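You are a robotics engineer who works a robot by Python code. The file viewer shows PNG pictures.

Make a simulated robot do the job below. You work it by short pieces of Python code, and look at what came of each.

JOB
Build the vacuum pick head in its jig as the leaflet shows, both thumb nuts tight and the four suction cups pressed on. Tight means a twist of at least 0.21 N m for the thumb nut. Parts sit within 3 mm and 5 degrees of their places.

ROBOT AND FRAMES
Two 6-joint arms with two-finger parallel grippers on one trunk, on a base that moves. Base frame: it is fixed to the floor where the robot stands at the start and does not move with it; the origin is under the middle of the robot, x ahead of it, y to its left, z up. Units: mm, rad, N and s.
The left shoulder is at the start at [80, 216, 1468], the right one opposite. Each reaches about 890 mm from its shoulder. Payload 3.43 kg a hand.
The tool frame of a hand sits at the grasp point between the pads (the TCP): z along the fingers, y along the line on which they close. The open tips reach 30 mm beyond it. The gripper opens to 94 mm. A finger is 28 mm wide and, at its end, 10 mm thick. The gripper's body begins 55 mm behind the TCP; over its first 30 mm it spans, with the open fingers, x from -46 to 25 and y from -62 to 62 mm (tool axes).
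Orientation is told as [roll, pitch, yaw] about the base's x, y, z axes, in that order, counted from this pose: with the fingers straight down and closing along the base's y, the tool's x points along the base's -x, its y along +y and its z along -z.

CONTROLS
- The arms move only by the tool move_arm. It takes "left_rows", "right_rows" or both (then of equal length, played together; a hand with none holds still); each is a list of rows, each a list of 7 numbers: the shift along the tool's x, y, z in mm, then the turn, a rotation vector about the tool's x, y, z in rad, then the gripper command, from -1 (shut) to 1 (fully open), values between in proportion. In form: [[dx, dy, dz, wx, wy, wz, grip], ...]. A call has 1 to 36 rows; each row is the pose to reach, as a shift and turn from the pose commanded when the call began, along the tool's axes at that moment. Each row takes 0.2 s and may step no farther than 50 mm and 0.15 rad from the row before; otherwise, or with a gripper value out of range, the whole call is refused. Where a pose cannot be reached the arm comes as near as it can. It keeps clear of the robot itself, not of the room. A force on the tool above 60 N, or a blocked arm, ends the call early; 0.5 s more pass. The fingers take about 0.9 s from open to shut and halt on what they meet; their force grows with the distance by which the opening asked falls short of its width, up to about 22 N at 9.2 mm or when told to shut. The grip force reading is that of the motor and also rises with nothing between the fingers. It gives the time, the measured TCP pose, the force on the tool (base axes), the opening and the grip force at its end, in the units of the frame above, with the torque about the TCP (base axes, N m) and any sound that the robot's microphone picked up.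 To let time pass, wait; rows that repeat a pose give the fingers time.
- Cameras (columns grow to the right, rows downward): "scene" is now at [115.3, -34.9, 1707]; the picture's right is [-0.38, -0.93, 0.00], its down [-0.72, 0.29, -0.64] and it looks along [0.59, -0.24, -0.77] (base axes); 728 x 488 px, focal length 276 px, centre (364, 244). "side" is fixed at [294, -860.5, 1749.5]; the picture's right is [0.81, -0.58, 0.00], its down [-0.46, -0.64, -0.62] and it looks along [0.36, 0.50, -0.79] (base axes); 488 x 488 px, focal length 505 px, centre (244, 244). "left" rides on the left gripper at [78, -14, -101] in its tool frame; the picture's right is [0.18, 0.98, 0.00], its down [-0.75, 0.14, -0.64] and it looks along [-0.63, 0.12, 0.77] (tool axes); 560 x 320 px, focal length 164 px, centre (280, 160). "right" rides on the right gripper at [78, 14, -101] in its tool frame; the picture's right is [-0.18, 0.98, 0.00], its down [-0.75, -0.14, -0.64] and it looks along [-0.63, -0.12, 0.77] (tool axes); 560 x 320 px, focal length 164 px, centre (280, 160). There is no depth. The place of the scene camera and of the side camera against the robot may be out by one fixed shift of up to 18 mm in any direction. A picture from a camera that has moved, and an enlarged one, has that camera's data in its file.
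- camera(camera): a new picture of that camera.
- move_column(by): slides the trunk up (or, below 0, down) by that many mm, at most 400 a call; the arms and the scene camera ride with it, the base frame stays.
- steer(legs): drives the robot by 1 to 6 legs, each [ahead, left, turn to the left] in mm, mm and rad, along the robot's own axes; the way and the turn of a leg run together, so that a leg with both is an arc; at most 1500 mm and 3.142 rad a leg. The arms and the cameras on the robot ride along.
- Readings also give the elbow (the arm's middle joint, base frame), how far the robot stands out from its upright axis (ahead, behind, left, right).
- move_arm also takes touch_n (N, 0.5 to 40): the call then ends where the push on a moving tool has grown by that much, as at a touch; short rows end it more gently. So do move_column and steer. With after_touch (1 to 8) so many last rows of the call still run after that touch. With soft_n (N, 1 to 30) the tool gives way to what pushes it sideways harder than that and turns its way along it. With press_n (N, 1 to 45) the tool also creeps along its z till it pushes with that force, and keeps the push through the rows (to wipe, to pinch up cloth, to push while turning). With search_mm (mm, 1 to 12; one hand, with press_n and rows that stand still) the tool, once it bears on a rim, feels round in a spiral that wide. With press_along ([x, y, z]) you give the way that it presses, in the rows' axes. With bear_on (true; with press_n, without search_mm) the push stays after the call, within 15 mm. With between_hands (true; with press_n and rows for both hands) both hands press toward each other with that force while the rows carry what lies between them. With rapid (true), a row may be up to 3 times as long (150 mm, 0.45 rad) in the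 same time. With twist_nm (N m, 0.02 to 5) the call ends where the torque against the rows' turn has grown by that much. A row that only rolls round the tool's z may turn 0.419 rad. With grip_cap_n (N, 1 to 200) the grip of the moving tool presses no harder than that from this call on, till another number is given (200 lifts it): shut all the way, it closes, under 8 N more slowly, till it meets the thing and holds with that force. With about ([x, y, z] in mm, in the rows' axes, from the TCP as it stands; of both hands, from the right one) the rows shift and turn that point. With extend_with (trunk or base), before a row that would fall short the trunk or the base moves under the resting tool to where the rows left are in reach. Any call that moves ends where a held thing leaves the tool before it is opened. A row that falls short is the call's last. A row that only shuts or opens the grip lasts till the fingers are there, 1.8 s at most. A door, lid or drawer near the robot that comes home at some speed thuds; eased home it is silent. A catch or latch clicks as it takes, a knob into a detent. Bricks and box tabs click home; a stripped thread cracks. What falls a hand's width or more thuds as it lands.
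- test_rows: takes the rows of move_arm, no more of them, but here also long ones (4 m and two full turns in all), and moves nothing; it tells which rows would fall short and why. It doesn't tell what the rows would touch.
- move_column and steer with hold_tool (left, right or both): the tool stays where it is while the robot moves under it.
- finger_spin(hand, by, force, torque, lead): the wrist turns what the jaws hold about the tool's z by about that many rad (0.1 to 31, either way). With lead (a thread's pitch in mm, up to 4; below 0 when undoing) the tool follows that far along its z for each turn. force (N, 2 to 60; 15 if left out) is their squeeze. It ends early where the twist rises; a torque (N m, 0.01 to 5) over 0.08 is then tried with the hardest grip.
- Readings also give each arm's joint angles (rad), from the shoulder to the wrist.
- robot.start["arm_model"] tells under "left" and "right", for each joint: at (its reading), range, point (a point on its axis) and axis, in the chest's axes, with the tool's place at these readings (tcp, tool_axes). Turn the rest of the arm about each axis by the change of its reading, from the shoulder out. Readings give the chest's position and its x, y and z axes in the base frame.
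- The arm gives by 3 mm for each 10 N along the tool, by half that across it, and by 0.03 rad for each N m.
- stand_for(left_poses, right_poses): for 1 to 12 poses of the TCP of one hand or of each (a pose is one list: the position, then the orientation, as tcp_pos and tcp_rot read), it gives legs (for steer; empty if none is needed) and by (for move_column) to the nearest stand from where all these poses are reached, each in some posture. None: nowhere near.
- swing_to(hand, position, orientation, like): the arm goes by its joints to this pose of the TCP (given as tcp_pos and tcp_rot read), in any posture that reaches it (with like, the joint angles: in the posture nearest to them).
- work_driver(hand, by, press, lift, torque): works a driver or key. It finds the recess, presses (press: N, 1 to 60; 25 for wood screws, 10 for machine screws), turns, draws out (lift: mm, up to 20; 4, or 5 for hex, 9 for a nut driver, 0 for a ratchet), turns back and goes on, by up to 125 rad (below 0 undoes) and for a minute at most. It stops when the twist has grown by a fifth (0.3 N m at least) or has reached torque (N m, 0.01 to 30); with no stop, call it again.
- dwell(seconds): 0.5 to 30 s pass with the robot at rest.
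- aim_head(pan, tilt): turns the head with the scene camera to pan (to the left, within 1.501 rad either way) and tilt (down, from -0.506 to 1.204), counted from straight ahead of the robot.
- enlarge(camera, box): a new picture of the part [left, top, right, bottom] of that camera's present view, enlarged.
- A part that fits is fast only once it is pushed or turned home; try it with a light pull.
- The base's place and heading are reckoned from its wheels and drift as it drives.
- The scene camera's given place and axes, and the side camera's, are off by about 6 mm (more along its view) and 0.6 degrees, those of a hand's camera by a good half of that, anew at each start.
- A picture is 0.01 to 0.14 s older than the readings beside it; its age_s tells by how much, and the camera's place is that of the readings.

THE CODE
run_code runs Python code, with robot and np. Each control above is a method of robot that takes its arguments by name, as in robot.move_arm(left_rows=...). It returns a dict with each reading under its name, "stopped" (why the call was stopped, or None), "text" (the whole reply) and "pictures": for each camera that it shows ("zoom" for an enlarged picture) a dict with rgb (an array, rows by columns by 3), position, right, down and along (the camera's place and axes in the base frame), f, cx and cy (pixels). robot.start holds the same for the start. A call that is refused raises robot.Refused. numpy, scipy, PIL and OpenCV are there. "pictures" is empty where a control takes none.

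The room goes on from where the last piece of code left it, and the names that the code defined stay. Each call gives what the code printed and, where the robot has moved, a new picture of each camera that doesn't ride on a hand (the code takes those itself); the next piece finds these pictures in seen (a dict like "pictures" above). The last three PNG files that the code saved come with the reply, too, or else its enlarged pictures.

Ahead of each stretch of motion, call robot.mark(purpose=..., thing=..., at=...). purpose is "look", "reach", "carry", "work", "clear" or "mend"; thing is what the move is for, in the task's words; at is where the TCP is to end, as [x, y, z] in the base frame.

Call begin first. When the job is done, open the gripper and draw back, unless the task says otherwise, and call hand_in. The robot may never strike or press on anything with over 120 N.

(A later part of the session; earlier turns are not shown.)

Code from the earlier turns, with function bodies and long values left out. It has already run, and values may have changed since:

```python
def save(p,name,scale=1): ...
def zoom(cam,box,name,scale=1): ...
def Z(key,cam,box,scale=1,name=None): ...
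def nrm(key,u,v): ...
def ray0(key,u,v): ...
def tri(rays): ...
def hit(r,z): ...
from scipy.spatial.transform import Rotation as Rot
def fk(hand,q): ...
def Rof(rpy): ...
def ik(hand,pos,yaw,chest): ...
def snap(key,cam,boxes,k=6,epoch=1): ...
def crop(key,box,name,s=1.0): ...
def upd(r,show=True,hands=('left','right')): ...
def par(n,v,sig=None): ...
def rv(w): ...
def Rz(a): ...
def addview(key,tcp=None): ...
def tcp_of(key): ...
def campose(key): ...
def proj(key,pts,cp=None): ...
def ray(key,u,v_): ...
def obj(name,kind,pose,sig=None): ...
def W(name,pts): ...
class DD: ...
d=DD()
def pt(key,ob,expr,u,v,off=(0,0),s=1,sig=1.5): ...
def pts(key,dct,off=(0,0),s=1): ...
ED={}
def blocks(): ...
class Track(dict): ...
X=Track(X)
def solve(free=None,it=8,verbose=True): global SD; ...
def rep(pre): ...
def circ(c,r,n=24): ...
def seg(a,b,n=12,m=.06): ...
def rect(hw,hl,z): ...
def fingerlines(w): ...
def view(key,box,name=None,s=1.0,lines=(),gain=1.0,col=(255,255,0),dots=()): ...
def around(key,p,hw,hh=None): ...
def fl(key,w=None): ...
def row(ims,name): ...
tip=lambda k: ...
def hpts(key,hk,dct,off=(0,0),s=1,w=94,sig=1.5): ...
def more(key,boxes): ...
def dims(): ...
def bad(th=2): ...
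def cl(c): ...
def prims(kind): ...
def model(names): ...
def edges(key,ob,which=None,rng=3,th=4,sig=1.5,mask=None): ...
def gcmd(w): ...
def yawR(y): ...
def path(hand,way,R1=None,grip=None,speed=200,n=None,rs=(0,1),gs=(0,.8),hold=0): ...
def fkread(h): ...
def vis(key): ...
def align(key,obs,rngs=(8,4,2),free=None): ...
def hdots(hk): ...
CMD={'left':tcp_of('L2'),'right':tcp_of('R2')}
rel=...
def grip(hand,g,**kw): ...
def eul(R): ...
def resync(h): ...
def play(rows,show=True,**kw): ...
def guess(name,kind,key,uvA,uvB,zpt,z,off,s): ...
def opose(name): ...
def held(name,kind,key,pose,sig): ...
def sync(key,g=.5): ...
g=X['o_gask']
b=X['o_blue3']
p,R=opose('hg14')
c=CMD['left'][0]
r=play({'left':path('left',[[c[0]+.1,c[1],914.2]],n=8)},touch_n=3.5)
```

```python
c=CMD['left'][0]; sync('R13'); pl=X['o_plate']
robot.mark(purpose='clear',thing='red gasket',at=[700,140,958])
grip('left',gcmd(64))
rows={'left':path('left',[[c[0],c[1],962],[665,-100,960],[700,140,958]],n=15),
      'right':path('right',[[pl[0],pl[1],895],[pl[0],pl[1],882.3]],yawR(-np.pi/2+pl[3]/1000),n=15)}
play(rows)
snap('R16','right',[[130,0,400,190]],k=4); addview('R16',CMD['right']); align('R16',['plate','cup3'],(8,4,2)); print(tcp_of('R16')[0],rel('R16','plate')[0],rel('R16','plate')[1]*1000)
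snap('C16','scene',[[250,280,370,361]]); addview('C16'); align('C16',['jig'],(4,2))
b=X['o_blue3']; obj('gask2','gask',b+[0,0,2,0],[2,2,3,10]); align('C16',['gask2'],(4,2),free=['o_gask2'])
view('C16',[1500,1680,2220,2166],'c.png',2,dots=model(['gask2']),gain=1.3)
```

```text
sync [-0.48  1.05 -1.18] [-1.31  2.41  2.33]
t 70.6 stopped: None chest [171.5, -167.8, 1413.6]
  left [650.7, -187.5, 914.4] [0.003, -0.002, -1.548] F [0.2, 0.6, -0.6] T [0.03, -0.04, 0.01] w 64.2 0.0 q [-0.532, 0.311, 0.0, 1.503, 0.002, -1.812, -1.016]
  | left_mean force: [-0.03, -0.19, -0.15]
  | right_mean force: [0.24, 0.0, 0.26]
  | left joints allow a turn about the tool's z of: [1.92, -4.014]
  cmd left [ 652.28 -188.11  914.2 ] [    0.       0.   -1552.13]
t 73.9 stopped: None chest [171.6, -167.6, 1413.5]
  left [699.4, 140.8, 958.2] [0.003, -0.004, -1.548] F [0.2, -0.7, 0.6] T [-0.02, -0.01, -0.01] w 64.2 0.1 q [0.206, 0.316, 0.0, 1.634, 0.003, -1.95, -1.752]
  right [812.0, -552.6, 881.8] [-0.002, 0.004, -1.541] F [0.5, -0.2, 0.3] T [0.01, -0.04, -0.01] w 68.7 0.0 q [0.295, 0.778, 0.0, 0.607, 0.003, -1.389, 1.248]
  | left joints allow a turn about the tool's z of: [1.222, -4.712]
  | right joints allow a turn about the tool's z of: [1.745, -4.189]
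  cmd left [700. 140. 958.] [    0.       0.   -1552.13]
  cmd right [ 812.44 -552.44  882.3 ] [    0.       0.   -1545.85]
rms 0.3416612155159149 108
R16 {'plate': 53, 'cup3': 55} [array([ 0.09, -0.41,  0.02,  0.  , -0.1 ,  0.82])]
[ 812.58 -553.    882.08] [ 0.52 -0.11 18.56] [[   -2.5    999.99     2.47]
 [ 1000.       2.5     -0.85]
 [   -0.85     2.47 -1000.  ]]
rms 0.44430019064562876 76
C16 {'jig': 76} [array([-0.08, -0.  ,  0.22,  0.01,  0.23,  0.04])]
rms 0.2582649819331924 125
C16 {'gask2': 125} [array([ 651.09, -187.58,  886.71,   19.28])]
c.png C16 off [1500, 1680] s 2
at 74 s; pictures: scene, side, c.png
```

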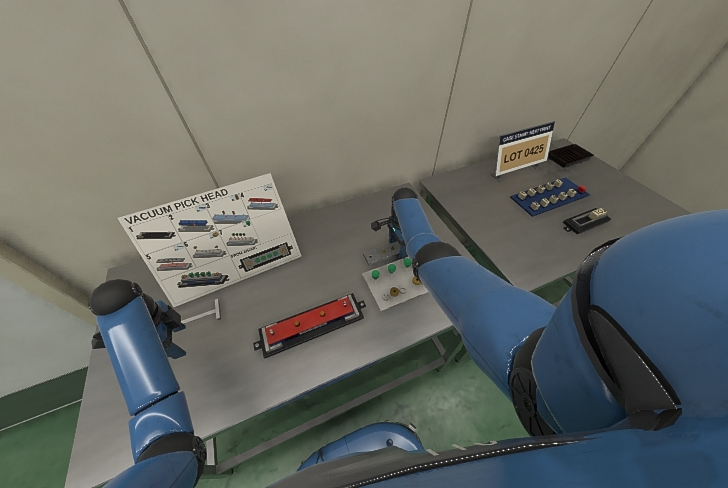

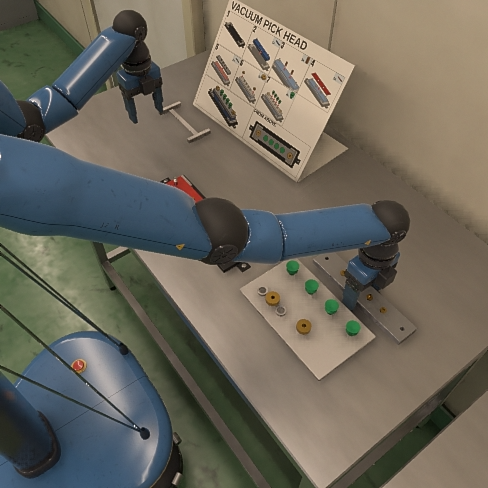

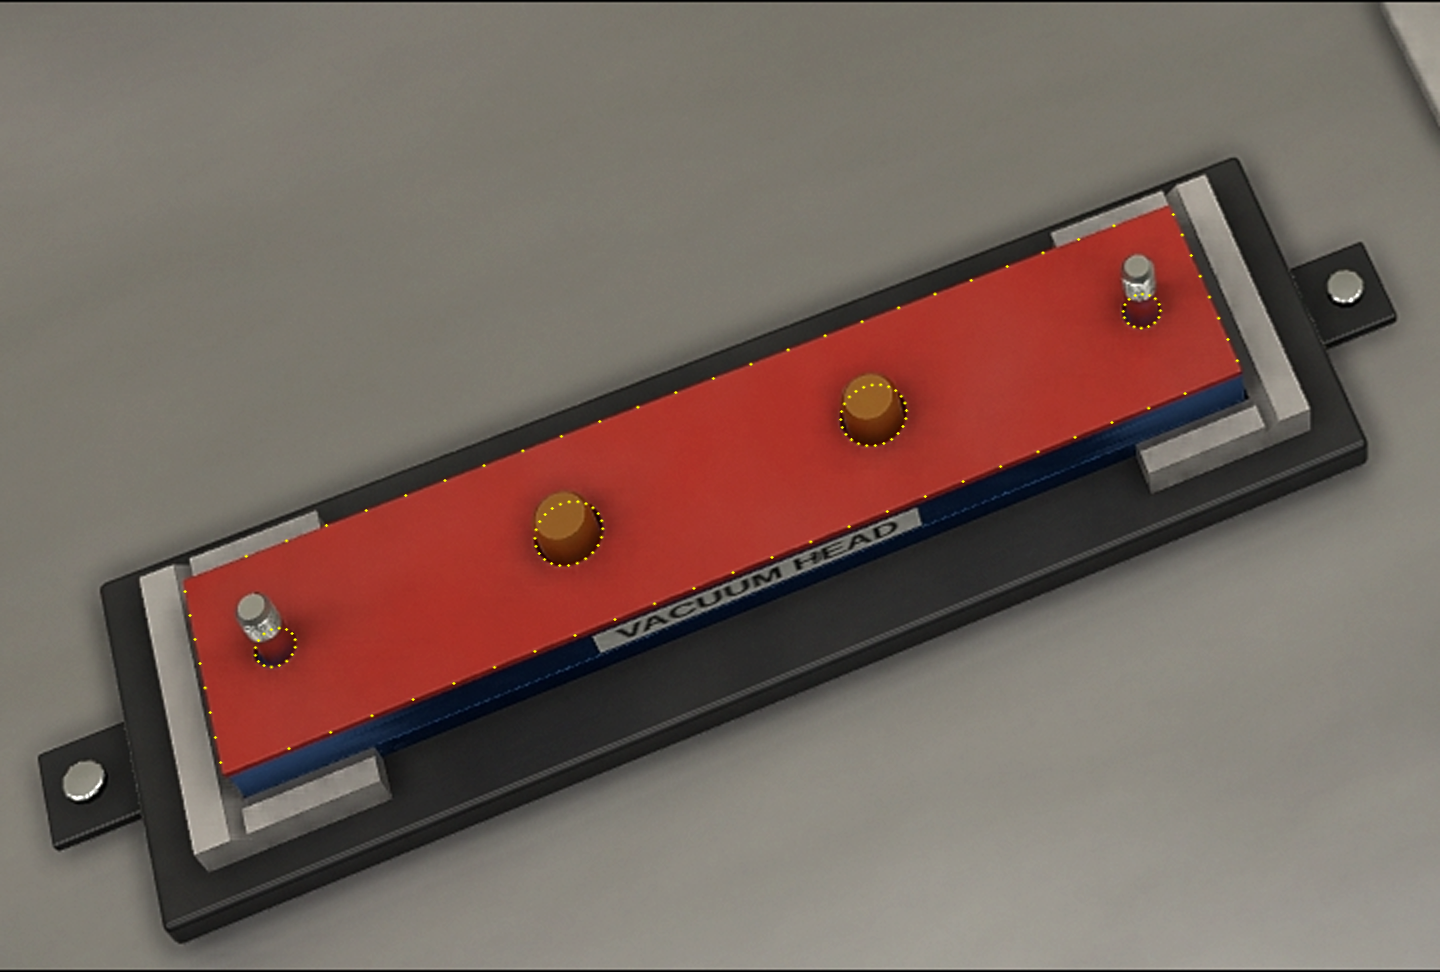

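```python
sync('R16'); b=X['o_blue3']
robot.mark(purpose='reach',thing='grey top plate',at=list(CMD['right'][0]))
r=grip('right',-1); c=CMD['right'][0]
if 44<r['right_grip_width']<52:
    robot.mark(purpose='carry',thing='grey top plate over the studs onto the gasket',at=[b[0],b[1],917])
    rows=path('right',[[c[0],c[1],900],[810,-350,922],[765,-205,954],[b[0],b[1]-.5,955],[b[0],b[1]-.5,945]],yawR(-np.pi/2+b[3]/1000),n=35,hold=1)
    t=robot.test_rows(right_rows=rows)['text'];print(t)
    if 'short' not in t:
        r=play({'right':rows})
        snap('R17','right',[[190,0,400,190]],k=4); addview('R17')
        held('hp17','plate','R17',[0,.5,-18.6,0,0,0],[1,2,2,10,10,10])
        if not r['stopped']: align('R17',['hp17'],(5,3,2),free=['o_hp17'])
        snap('C17','scene',[[245,272,366,353],[330,250,450,330]]); addview('C17'); snap('S17','side',[[175,160,262,278]])
        view('R17',[760,0,1600,760],'a.png',1.2,dots=model(['hp17']),gain=1.3)
        view('S17',[1050,960,1572,1668],'b.png',1.6,dots=model(['hp17']),gain=1.3)
        view('C17',[1470,1632,2220,2118],'c.png',2,dots=model(['hp17']),gain=1.3)
```

```text
sync [ 0.14 -0.57 -0.22] [-0.85  2.47  2.5 ]
t 75.2 stopped: None chest [171.6, -167.7, 1413.6]
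  right [812.8, -553.2, 880.5] [-0.002, 0.002, -1.551] F [-0.7, -0.1, -0.7] T [-0.01, 0.05, -0.03] w 49.9 22.1 q [0.295, 0.782, 0.0, 0.602, 0.003, -1.386, 1.255]
  | left_mean force: [-0.19, 0.08, -0.15]
  | right_mean force: [-0.07, -0.01, -0.16]
  | right joints allow a turn about the tool's z of: [1.745, -4.189]
  cmd right [ 812.58 -553.    882.08] [   -0.42     1.24 -1544.6 ]
every row is in reach
t 82.9 stopped: None chest [171.9, -167.5, 1413.5]
  right [652.3, -187.2, 944.2] [-0.002, 0.002, -1.555] F [-0.5, 0.7, -4.2] T [-0.03, 0.01, 0.0] w 49.9 21.7 q [-0.454, 0.278, 0.0, 1.644, 0.0, -1.92, 2.011]
  | right joints allow a turn about the tool's z of: [0.873, -4.887]
  cmd right [ 652.1  -188.36  945.  ] [    0.       0.   -1552.13]
rms 0.3117661647464076 48
R17 {'hp17': 48} [array([  0.01,   0.6 , -17.44,   1.32,   2.92,  -1.82])]
a.png R17 off [760, 0] s 1.2
b.png S17 off [1050, 960] s 1.6
c.png C17 off [1470, 1632] s 2
at 83 s; pictures: scene, side, a.png, b.png, c.png
```

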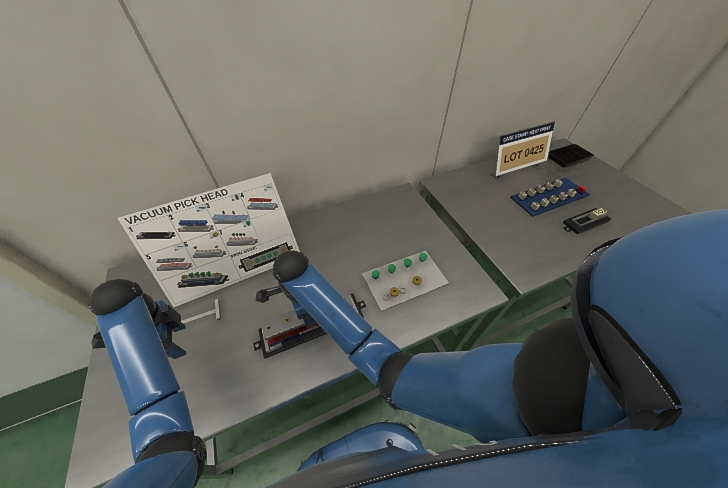

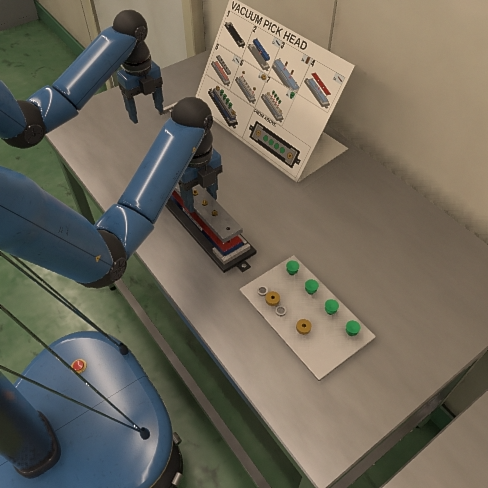

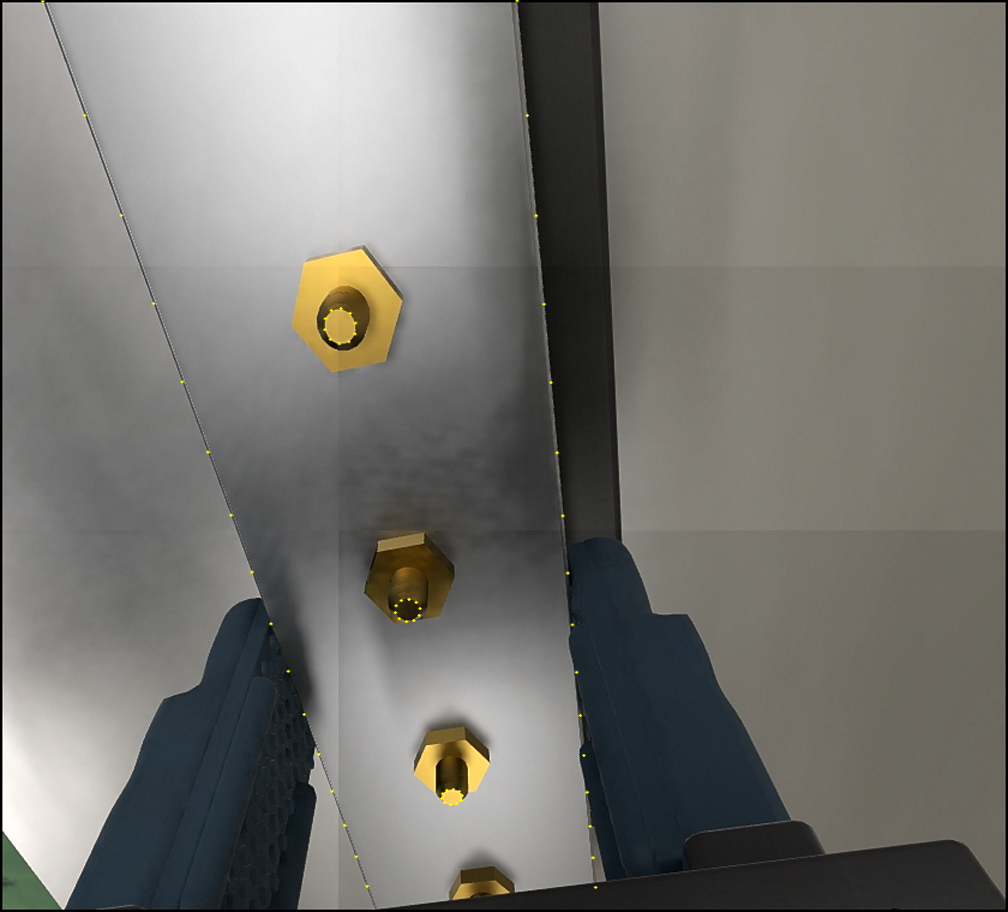

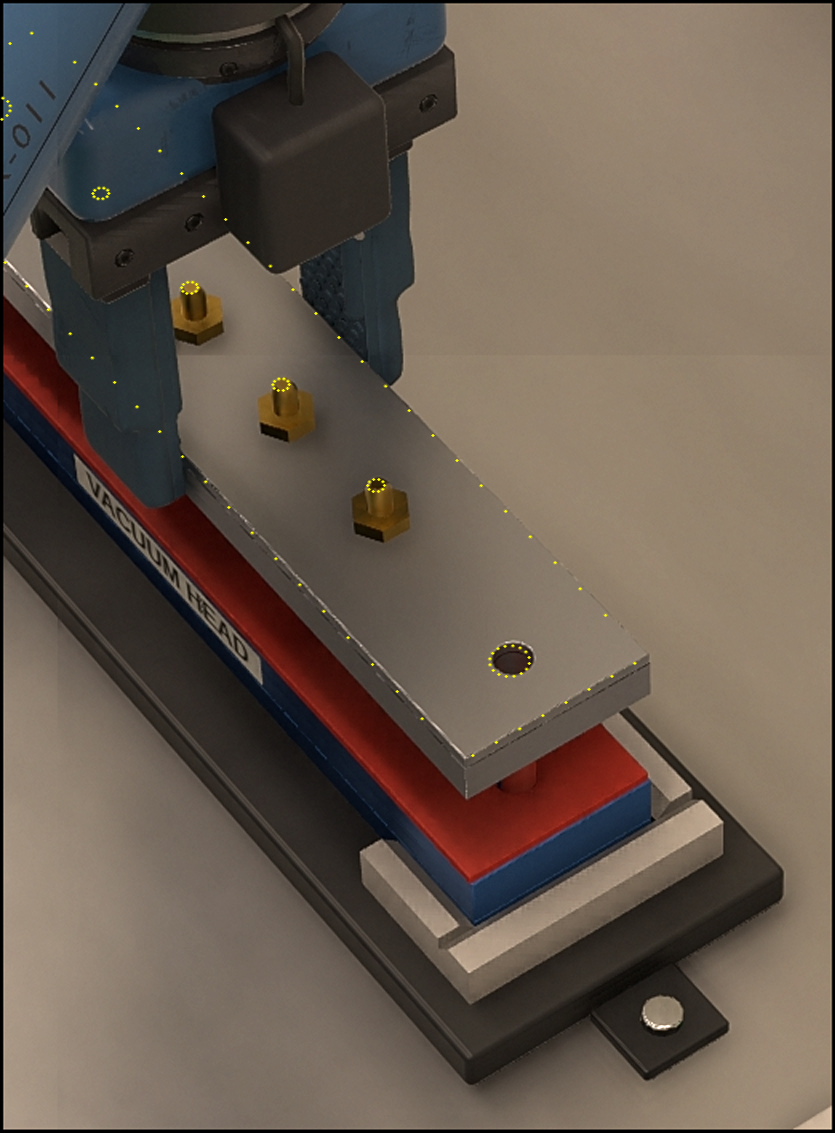

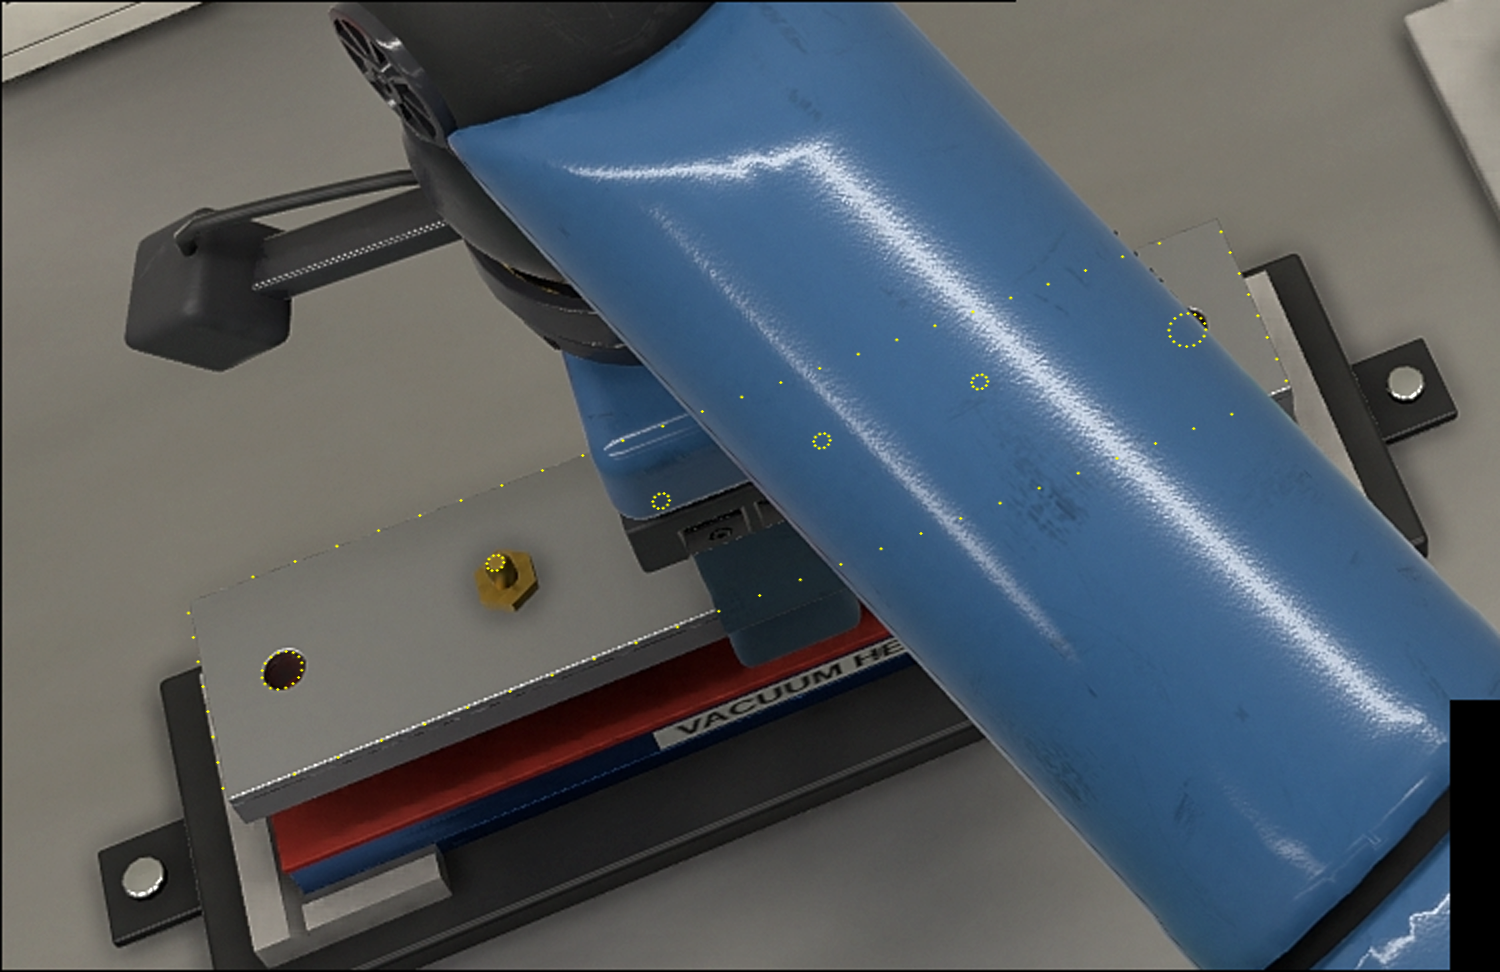

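```python
pts('C17',dict(boltL=(143,877),boltR=(1405.5,383),eLF=(254,951),eRB=(1266,272)),(1470,1632),2)
for rng in(3,2):
    for ob in('cup1','cup2','nutA','nutB'): edges('C17',ob,rng=rng)
    edges('C17','gask2',which=[2],rng=rng,mask=lambda P3,uv:P3[1]>-160)
    solve(['v_C17'])
edges('S17','gask2',which=[1,2],rng=4,mask=lambda P3,uv:P3[1]<-180); solve(['o_gask2']); edges('S17','gask2',which=[1,2],rng=2,mask=lambda P3,uv:P3[1]<-180); solve(['o_gask2']); print('gasket',X['o_gask2'])
pt('S17','hp17','[0,-d.sy,0]',513,658,(1050,960),1.6,.7); pt('C17','hp17','[0,d.sy,0]',284.5,668.5,(1470,1632),2,.7)
for rng in(4,3,2):
    edges('C17','hp17',rng=rng,mask=lambda P3,uv:P3[1]>-160 or P3[1]<-305); edges('S17','hp17',rng=rng,mask=lambda P3,uv:P3[1]<-204)
    solve(['v_R17','o_hp17'])
print(X['v_C17'],X['v_R17'],X['o_hp17']); p,R=opose('hp17'); print(p,Rot.from_matrix(R).as_euler('xyz')*1000,X['o_blue3'])
E=W('hp17',[[0,d.sy,-13],[0,-d.sy,-13]])-W('blue3',[[0,d.sy,d.sh],[0,-d.sy,d.sh]]);print(E)
row([view('C17',around('C17',W('hp17',[0,d.sy-15,0]),100),s=4,dots=model(['hp17']),gain=1.5),view('S17',around('S17',W('hp17',[0,-d.sy,-20]),110),s=4,dots=model(['hp17','gask2']),gain=1.5)],'a.png')
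```

```text
rms 0.2692934939063644 278
rms 0.23567954222421186 276
rms 0.46951408457376576 152
rms 0.4116782421588621 149
gasket [ 651.94 -187.58  884.71   18.39]
rms 0.37891315628098343 166
rms 0.38280349965740806 171
rms 0.34794243557668125 167
[ 0.17 -0.01  0.16  0.37 -0.31 -0.89] [ 0.41 -0.39  0.41 -0.19 -0.16  0.03] [  0.04   0.59 -17.37   1.95   0.94  -3.51]
[ 652.77 -186.82  927.39] [ 2.02 -3.02 16.54] [ 652.1  -187.86  883.4    18.66]
[[0.94 1.07 5.97]
 [0.49 1.06 5.53]]
at 83 s; pictures: a.png
```

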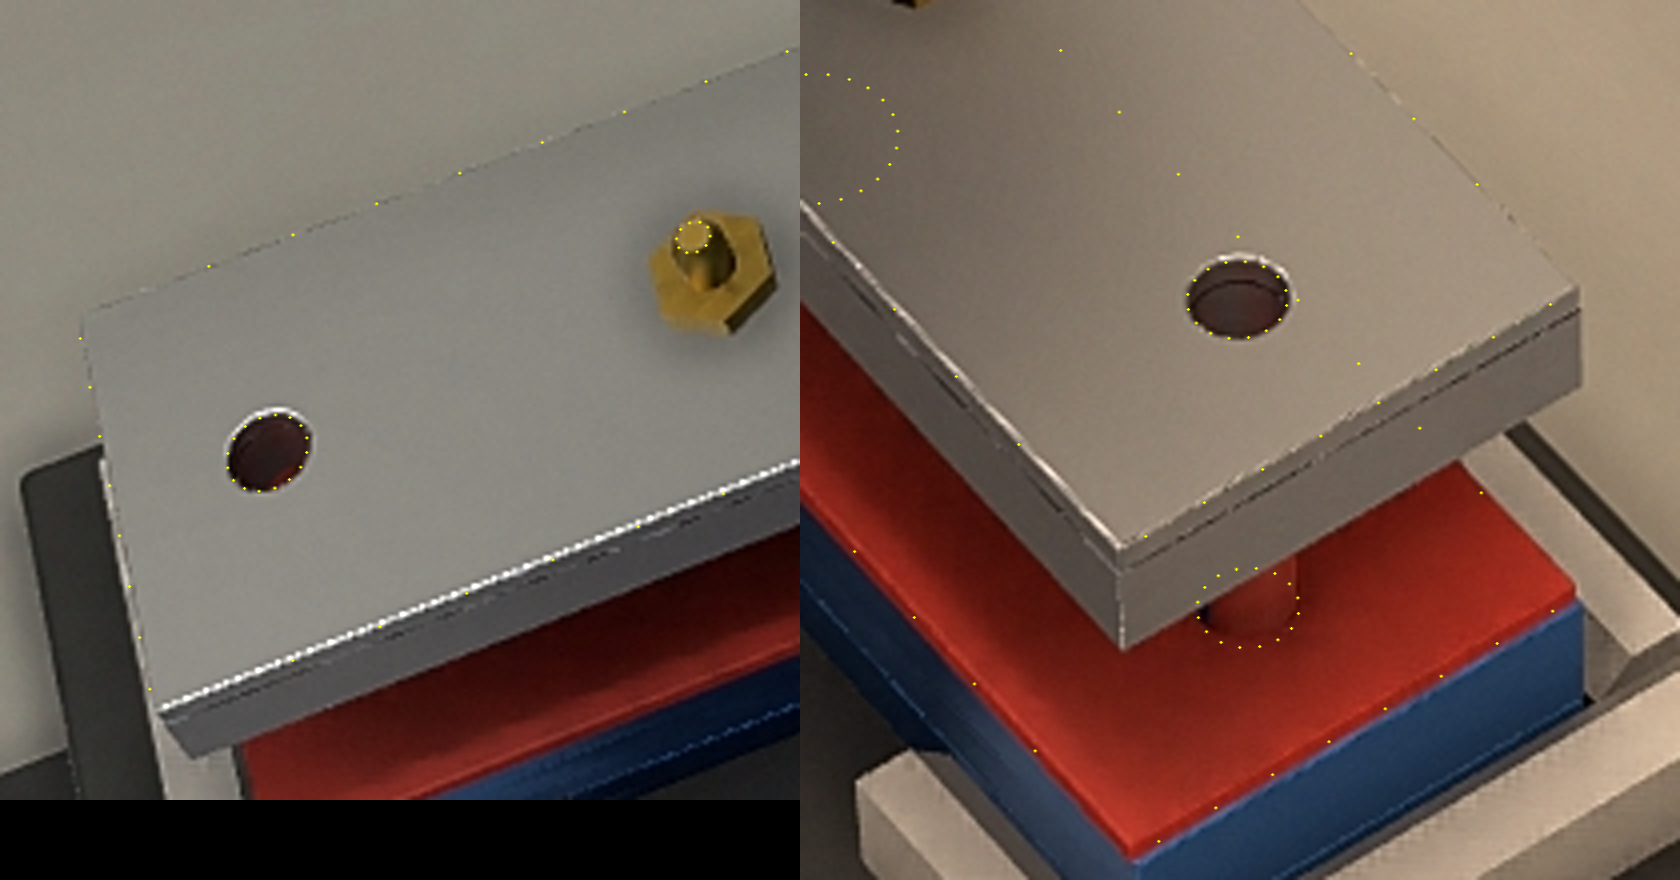

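```python
CMD['right']=(tcp_of('R17')[0],CMD['right'][1]); c=CMD['right'][0]; e=-E.mean(0)
robot.mark(purpose='carry',thing='grey top plate over the studs onto the gasket',at=list(c+[e[0],e[1],-29.5]))
r=play({'right':path('right',[c+[e[0],e[1],-2],c+[e[0],e[1],-6],c+[e[0],e[1],-29.7]],rv([0,.002,.002])@CMD['right'][1],n=10)},touch_n=8)
snap('S18','side',[[190,197,262,278]]); snap('C18','scene',[[245,277,366,358]]); addview('C18'); X['v_C18'][:]=0
b=X['o_blue3']; obj('plate2','plate',b+[0,0,15,0],[1,1,4,5])
for rng in(5,3,2): edges('S18','plate2',rng=rng,mask=lambda P3,uv:P3[1]<-204); solve(['o_plate2'])
print(X['o_plate2'])
view('S18',[1100,1182,1600,1668],'b.png',2,dots=model(['plate2']),gain=1.3)
view('C18',[1470,1662,2220,2148],'c.png',2,dots=model(['plate2']),gain=1.3)
```

```text
t 85.1 stopped: stopped in row 9 (right hand): the force on the tool changed by as much as was asked; the commanded pose now lies on the row's line, as far along as the tool got chest [171.4, -167.8, 1412.9]
  right [652.7, -189.4, 923.9] [-0.002, 0.0, -1.555] F [-0.3, -0.8, -4.2] T [-0.01, 0.0, 0.01] w 49.9 22.5 q [-0.452, 0.264, 0.0, 1.6, 0.0, -1.862, 2.009]
  | right joints allow a turn about the tool's z of: [0.873, -4.887]
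  | stopped in row 9 (right hand): the force on the tool changed by as much as was asked; the commanded pose now lies on the row's line, as far along as the tool got
  cmd right [ 652.06 -189.05  923.88] [   -0.45     0.34 -1555.87]
rms 0.8622836382676446 36
rms 0.6722761055678222 43
rms 0.48422672779011244 34
[ 652.45 -188.29  901.15   22.11]
b.png S18 off [1100, 1182] s 2
c.png C18 off [1470, 1662] s 2
at 85 s; pictures: scene, side, b.png, c.png
```

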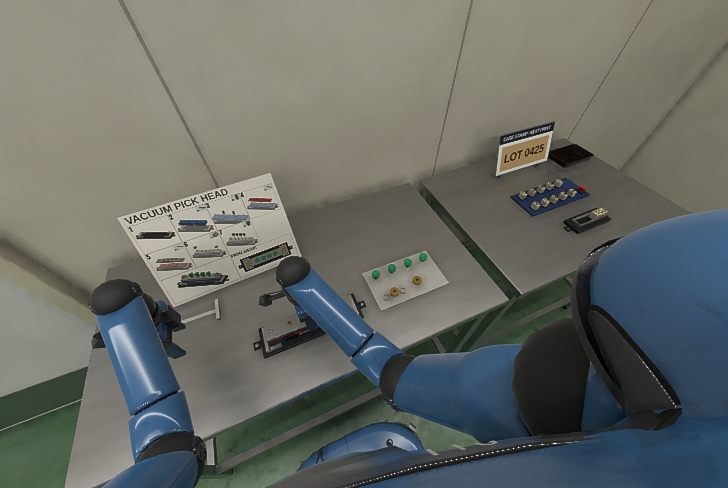

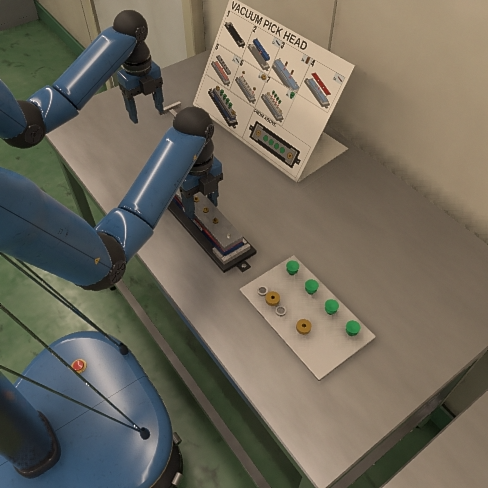

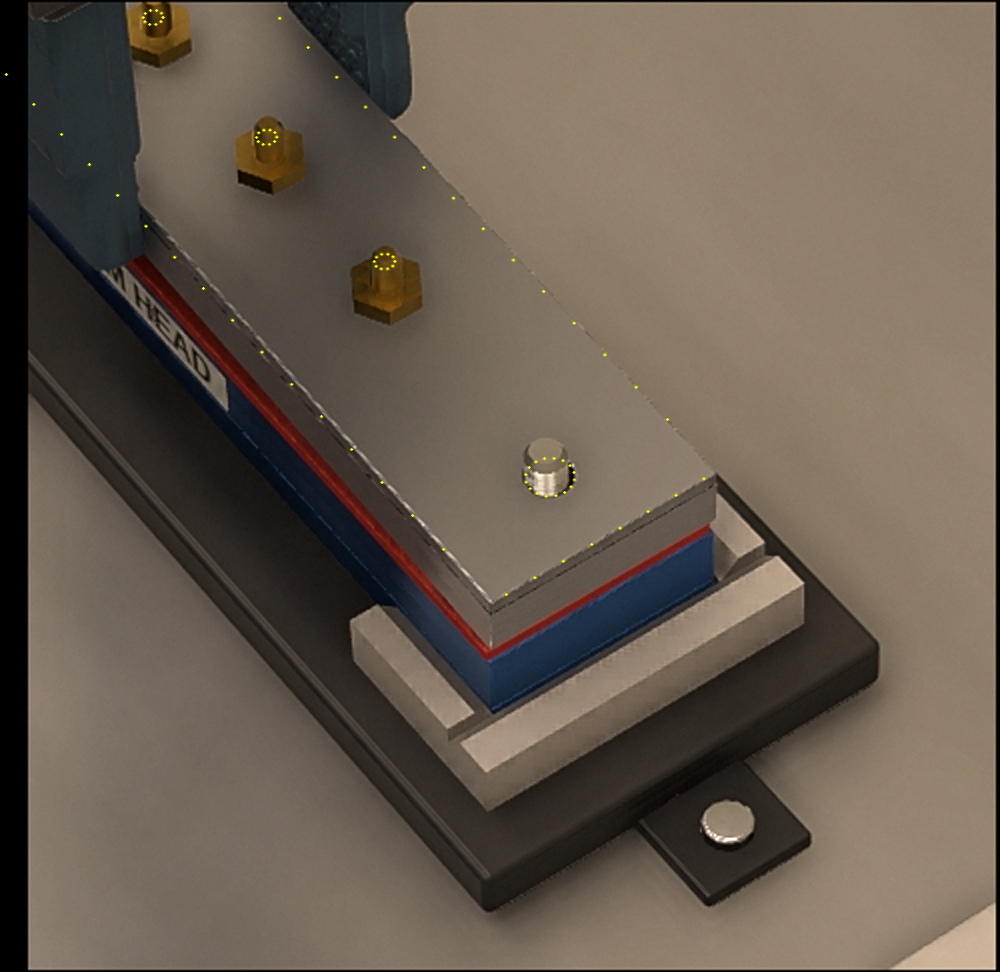

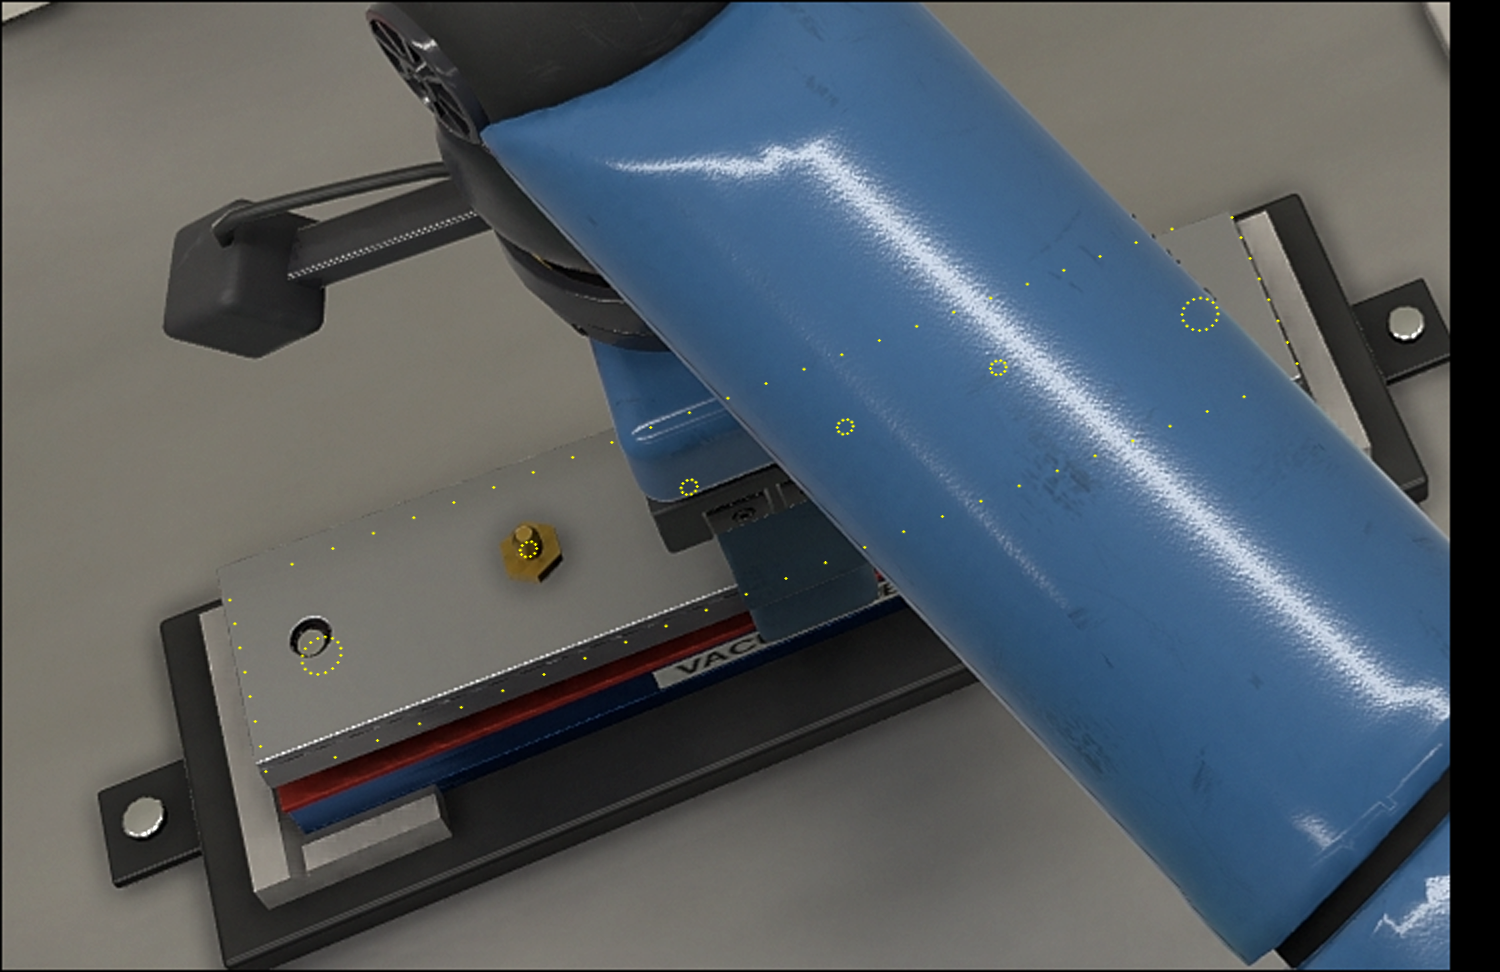

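```python
del ED[('S18','plate2')]
snap('R18','right',[[190,0,400,190]],k=4); addview('R18')
more('C18',[[330,250,450,330]])
pts('C18',dict(boltL=(143.5,817.5),boltR=(1406,323.5),eLF=(255,891),eRB=(1267,212),eLB=(200,617)),(1470,1662),2)
for rng in(3,2):
    for ob in('cup1','cup2','nutA','nutB'): edges('C18',ob,rng=rng)
    solve(['v_C18'])
held('hp18','plate','R18',[0,.3,-17.4,0,50,0],[1,2,2,10,40,10])
pt('C18','hp18','[0,d.sy,0]',311,636.5,(1470,1662),2,.7);pt('C18','hp18','[0,d.b2,d.barbh]',524,532,(1470,1662),2,.7)
pt('S18','hp18','[0,-d.b2,d.barbh]',385,254.5,(1100,1182),2,.7);pt('S18','hp18','[0,-d.b1,d.barbh]',268,124,(1100,1182),2,.7);pt('S18','hp18','[-d.phw,-d.phl,0]',493,602,(1100,1182),2,1)
solve(['v_R18','o_hp18'],it=20)
for rng in(5,3,2):
    edges('C18','hp18',rng=rng,mask=lambda P3,uv:P3[1]>-160 or P3[1]<-305); edges('S18','hp18',rng=rng,mask=lambda P3,uv:P3[1]<-204); edges('R18','hp18',rng=rng,mask=vis('R18'))
    solve(['v_R18','o_hp18'])
print(X['v_R18'],X['o_hp18']); p,R=opose('hp18'); print(p,Rot.from_matrix(R).as_euler('xyz')*1000,tcp_of('R18')[0])
for n,q in dict(studL=W('blue3',[0,d.sy,d.sh]),studR=W('blue3',[0,-d.sy,d.sh-12]),fil1=X['o_fil1'],fil2=X['o_fil2']).items(): print(n,q,R.T@(q-p))
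print(d.sy,d.hy)
view('R18',[760,0,1600,760],'a.png',1.2,dots=model(['hp18']),gain=1.3)
row([view('C18',around('C18',W('hp18',[0,d.sy-25,0]),100),s=4,dots=model(['hp18']),gain=1.5),view('S18',around('S18',W('hp18',[0,-d.sy+20,0]),110),s=4,dots=model(['hp18']),gain=1.5)],'b.png')
```

```text
rms 0.2324073841624668 269
rms 0.22782585015253845 272
rms 0.5575041864204416 10
rms 0.4606068593976366 171
rms 0.3864855542014387 170
rms 0.3628992476003645 169
[ 0.55  0.51  0.32 -0.14 -0.04  0.54] [  0.1    0.26 -17.43   1.01  40.88  -5.  ]
[ 652.71 -188.43  906.17] [41.58 -4.02 16.46] [ 652.63 -188.7   923.6 ]
studL [650.08 -79.92 908.64] [ -0.83 108.55  -2.03]
studR [ 654.11 -295.8   896.64] [  -0.4  -107.68   -5.05]
fil1 [ 651.23 -149.26  895.71] [ -0.87  38.72 -12.07]
fil2 [ 652.65 -225.45  895.53] [ -0.71 -37.42  -9.08]
107.95660691994865 38.015167038060355
a.png R18 off [760, 0] s 1.2
at 85 s; pictures: a.png, b.png
```

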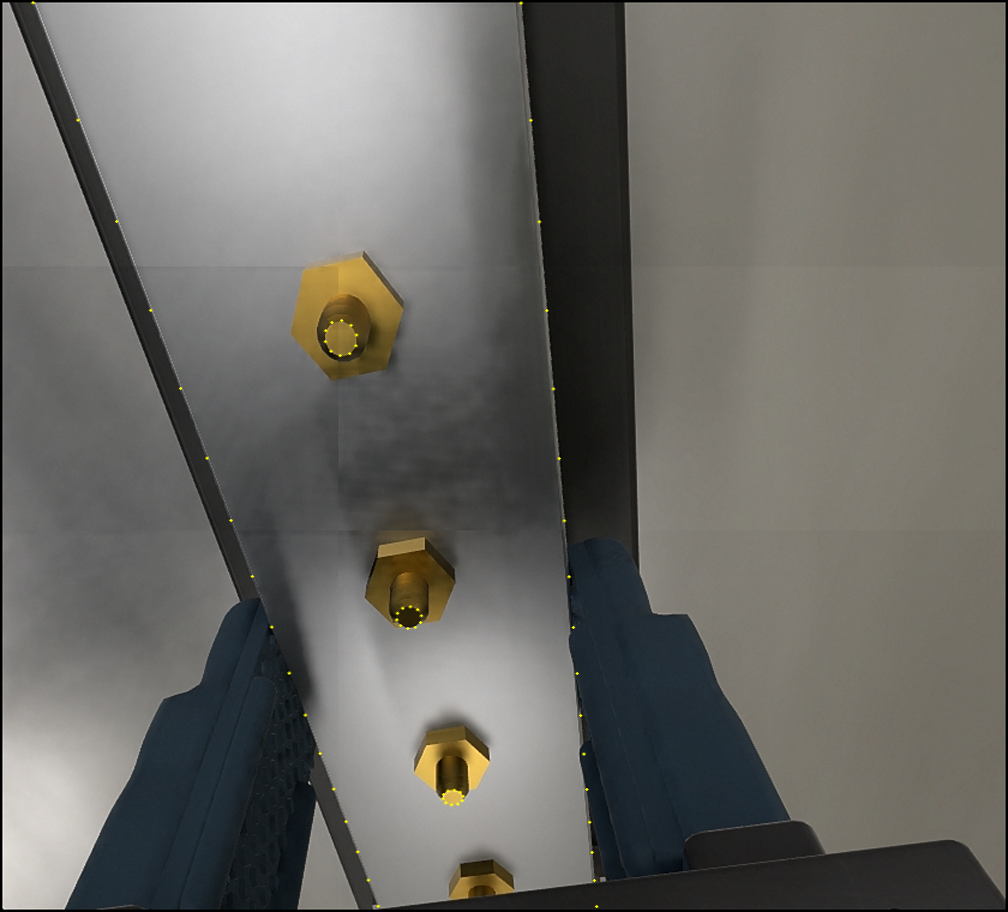

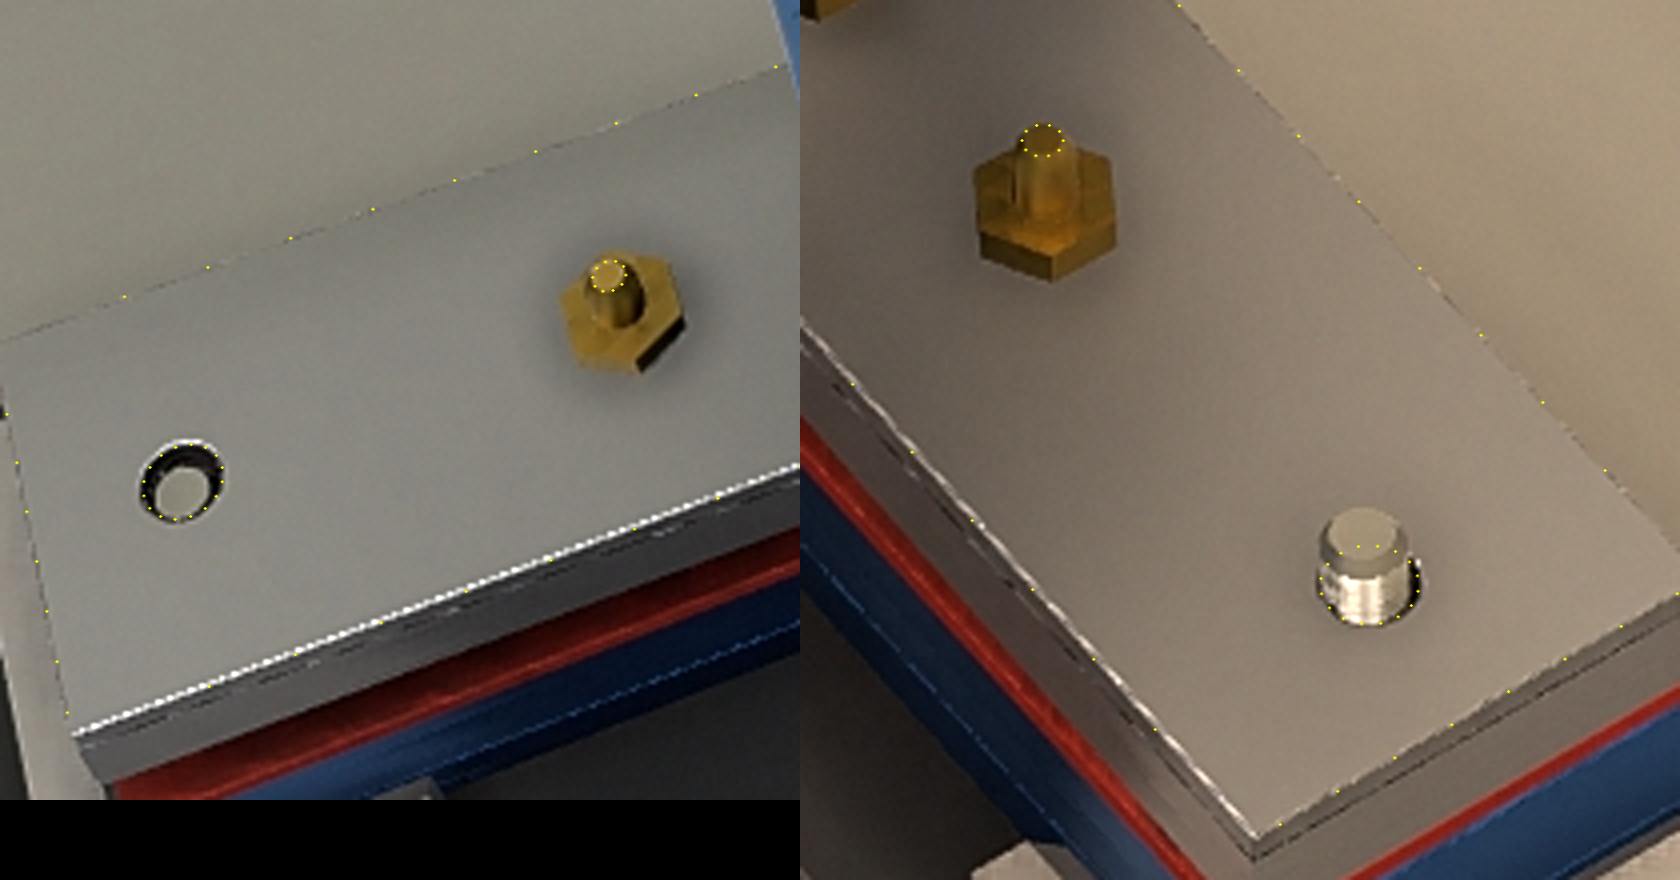

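```python
pt0,Rt0=tcp_of('R18'); CMD['right']=(pt0,Rt0); p,R=opose('hp18'); b=X['o_blue3']
dR=Rz(b[3]/1000)@R.T; tgt=np.array([b[0]-.1,b[1]+.1,898.0])+dR@(pt0-p); print(tgt-pt0,Rot.from_matrix(dR).as_rotvec())
w=Rot.from_matrix(dR).as_rotvec(); rows=[]
for lat,a,dz in [(.6,0,.2),(1,0,.2),(1,.1,-.8),(1,.4,-2.5),(1,.75,-4.5),(1,1,-6.5),(1,1,-7.8),(1,1,-8.7)]:
    q=p+lat*np.array([b[0]-.1-p[0],b[1]+.1-p[1],0])+[0,0,dz]; t_=q+rv(w*a)@(pt0-p)
    rows.append([float(x) for x in np.r_[Rt0.T@(t_-pt0),Rt0.T@(w*a),-1]])
robot.mark(purpose='mend',thing='grey top plate onto the gasket',at=list(tgt))
r=play({'right':rows},touch_n=9)
snap('S19','side',[[190,197,262,278]]); snap('C19','scene',[[245,277,366,358]]); addview('C19')
obj('plate2','plate',b+[0,0,15,0],[1,1,4,5])
view('S19',[1100,1182,1600,1668],'b.png',2,dots=model(['plate2']),gain=1.3)
view('C19',[1470,1662,2220,2148],'c.png',2,dots=model(['plate2']),gain=1.3)
```

```text
[-0.66  1.4  -8.17] [-0.04  0.    0.  ]
t 86.9 stopped: None chest [171.6, -168.2, 1414.4]
  right [650.5, -187.0, 917.4] [-0.002, -0.039, -1.553] F [0.7, -0.8, 2.1] T [-0.01, -0.12, -0.01] w 49.9 22.2 q [-0.473, 0.272, 0.0, 1.567, -0.037, -1.857, 2.016]
  | right joints allow a turn about the tool's z of: [0.873, -4.887]
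  cmd right [ 651.97 -187.3   914.9 ] [   -5.     -40.88 -1553.04]
b.png S19 off [1100, 1182] s 2
c.png C19 off [1470, 1662] s 2
at 87 s; pictures: scene, side, b.png, c.png
```

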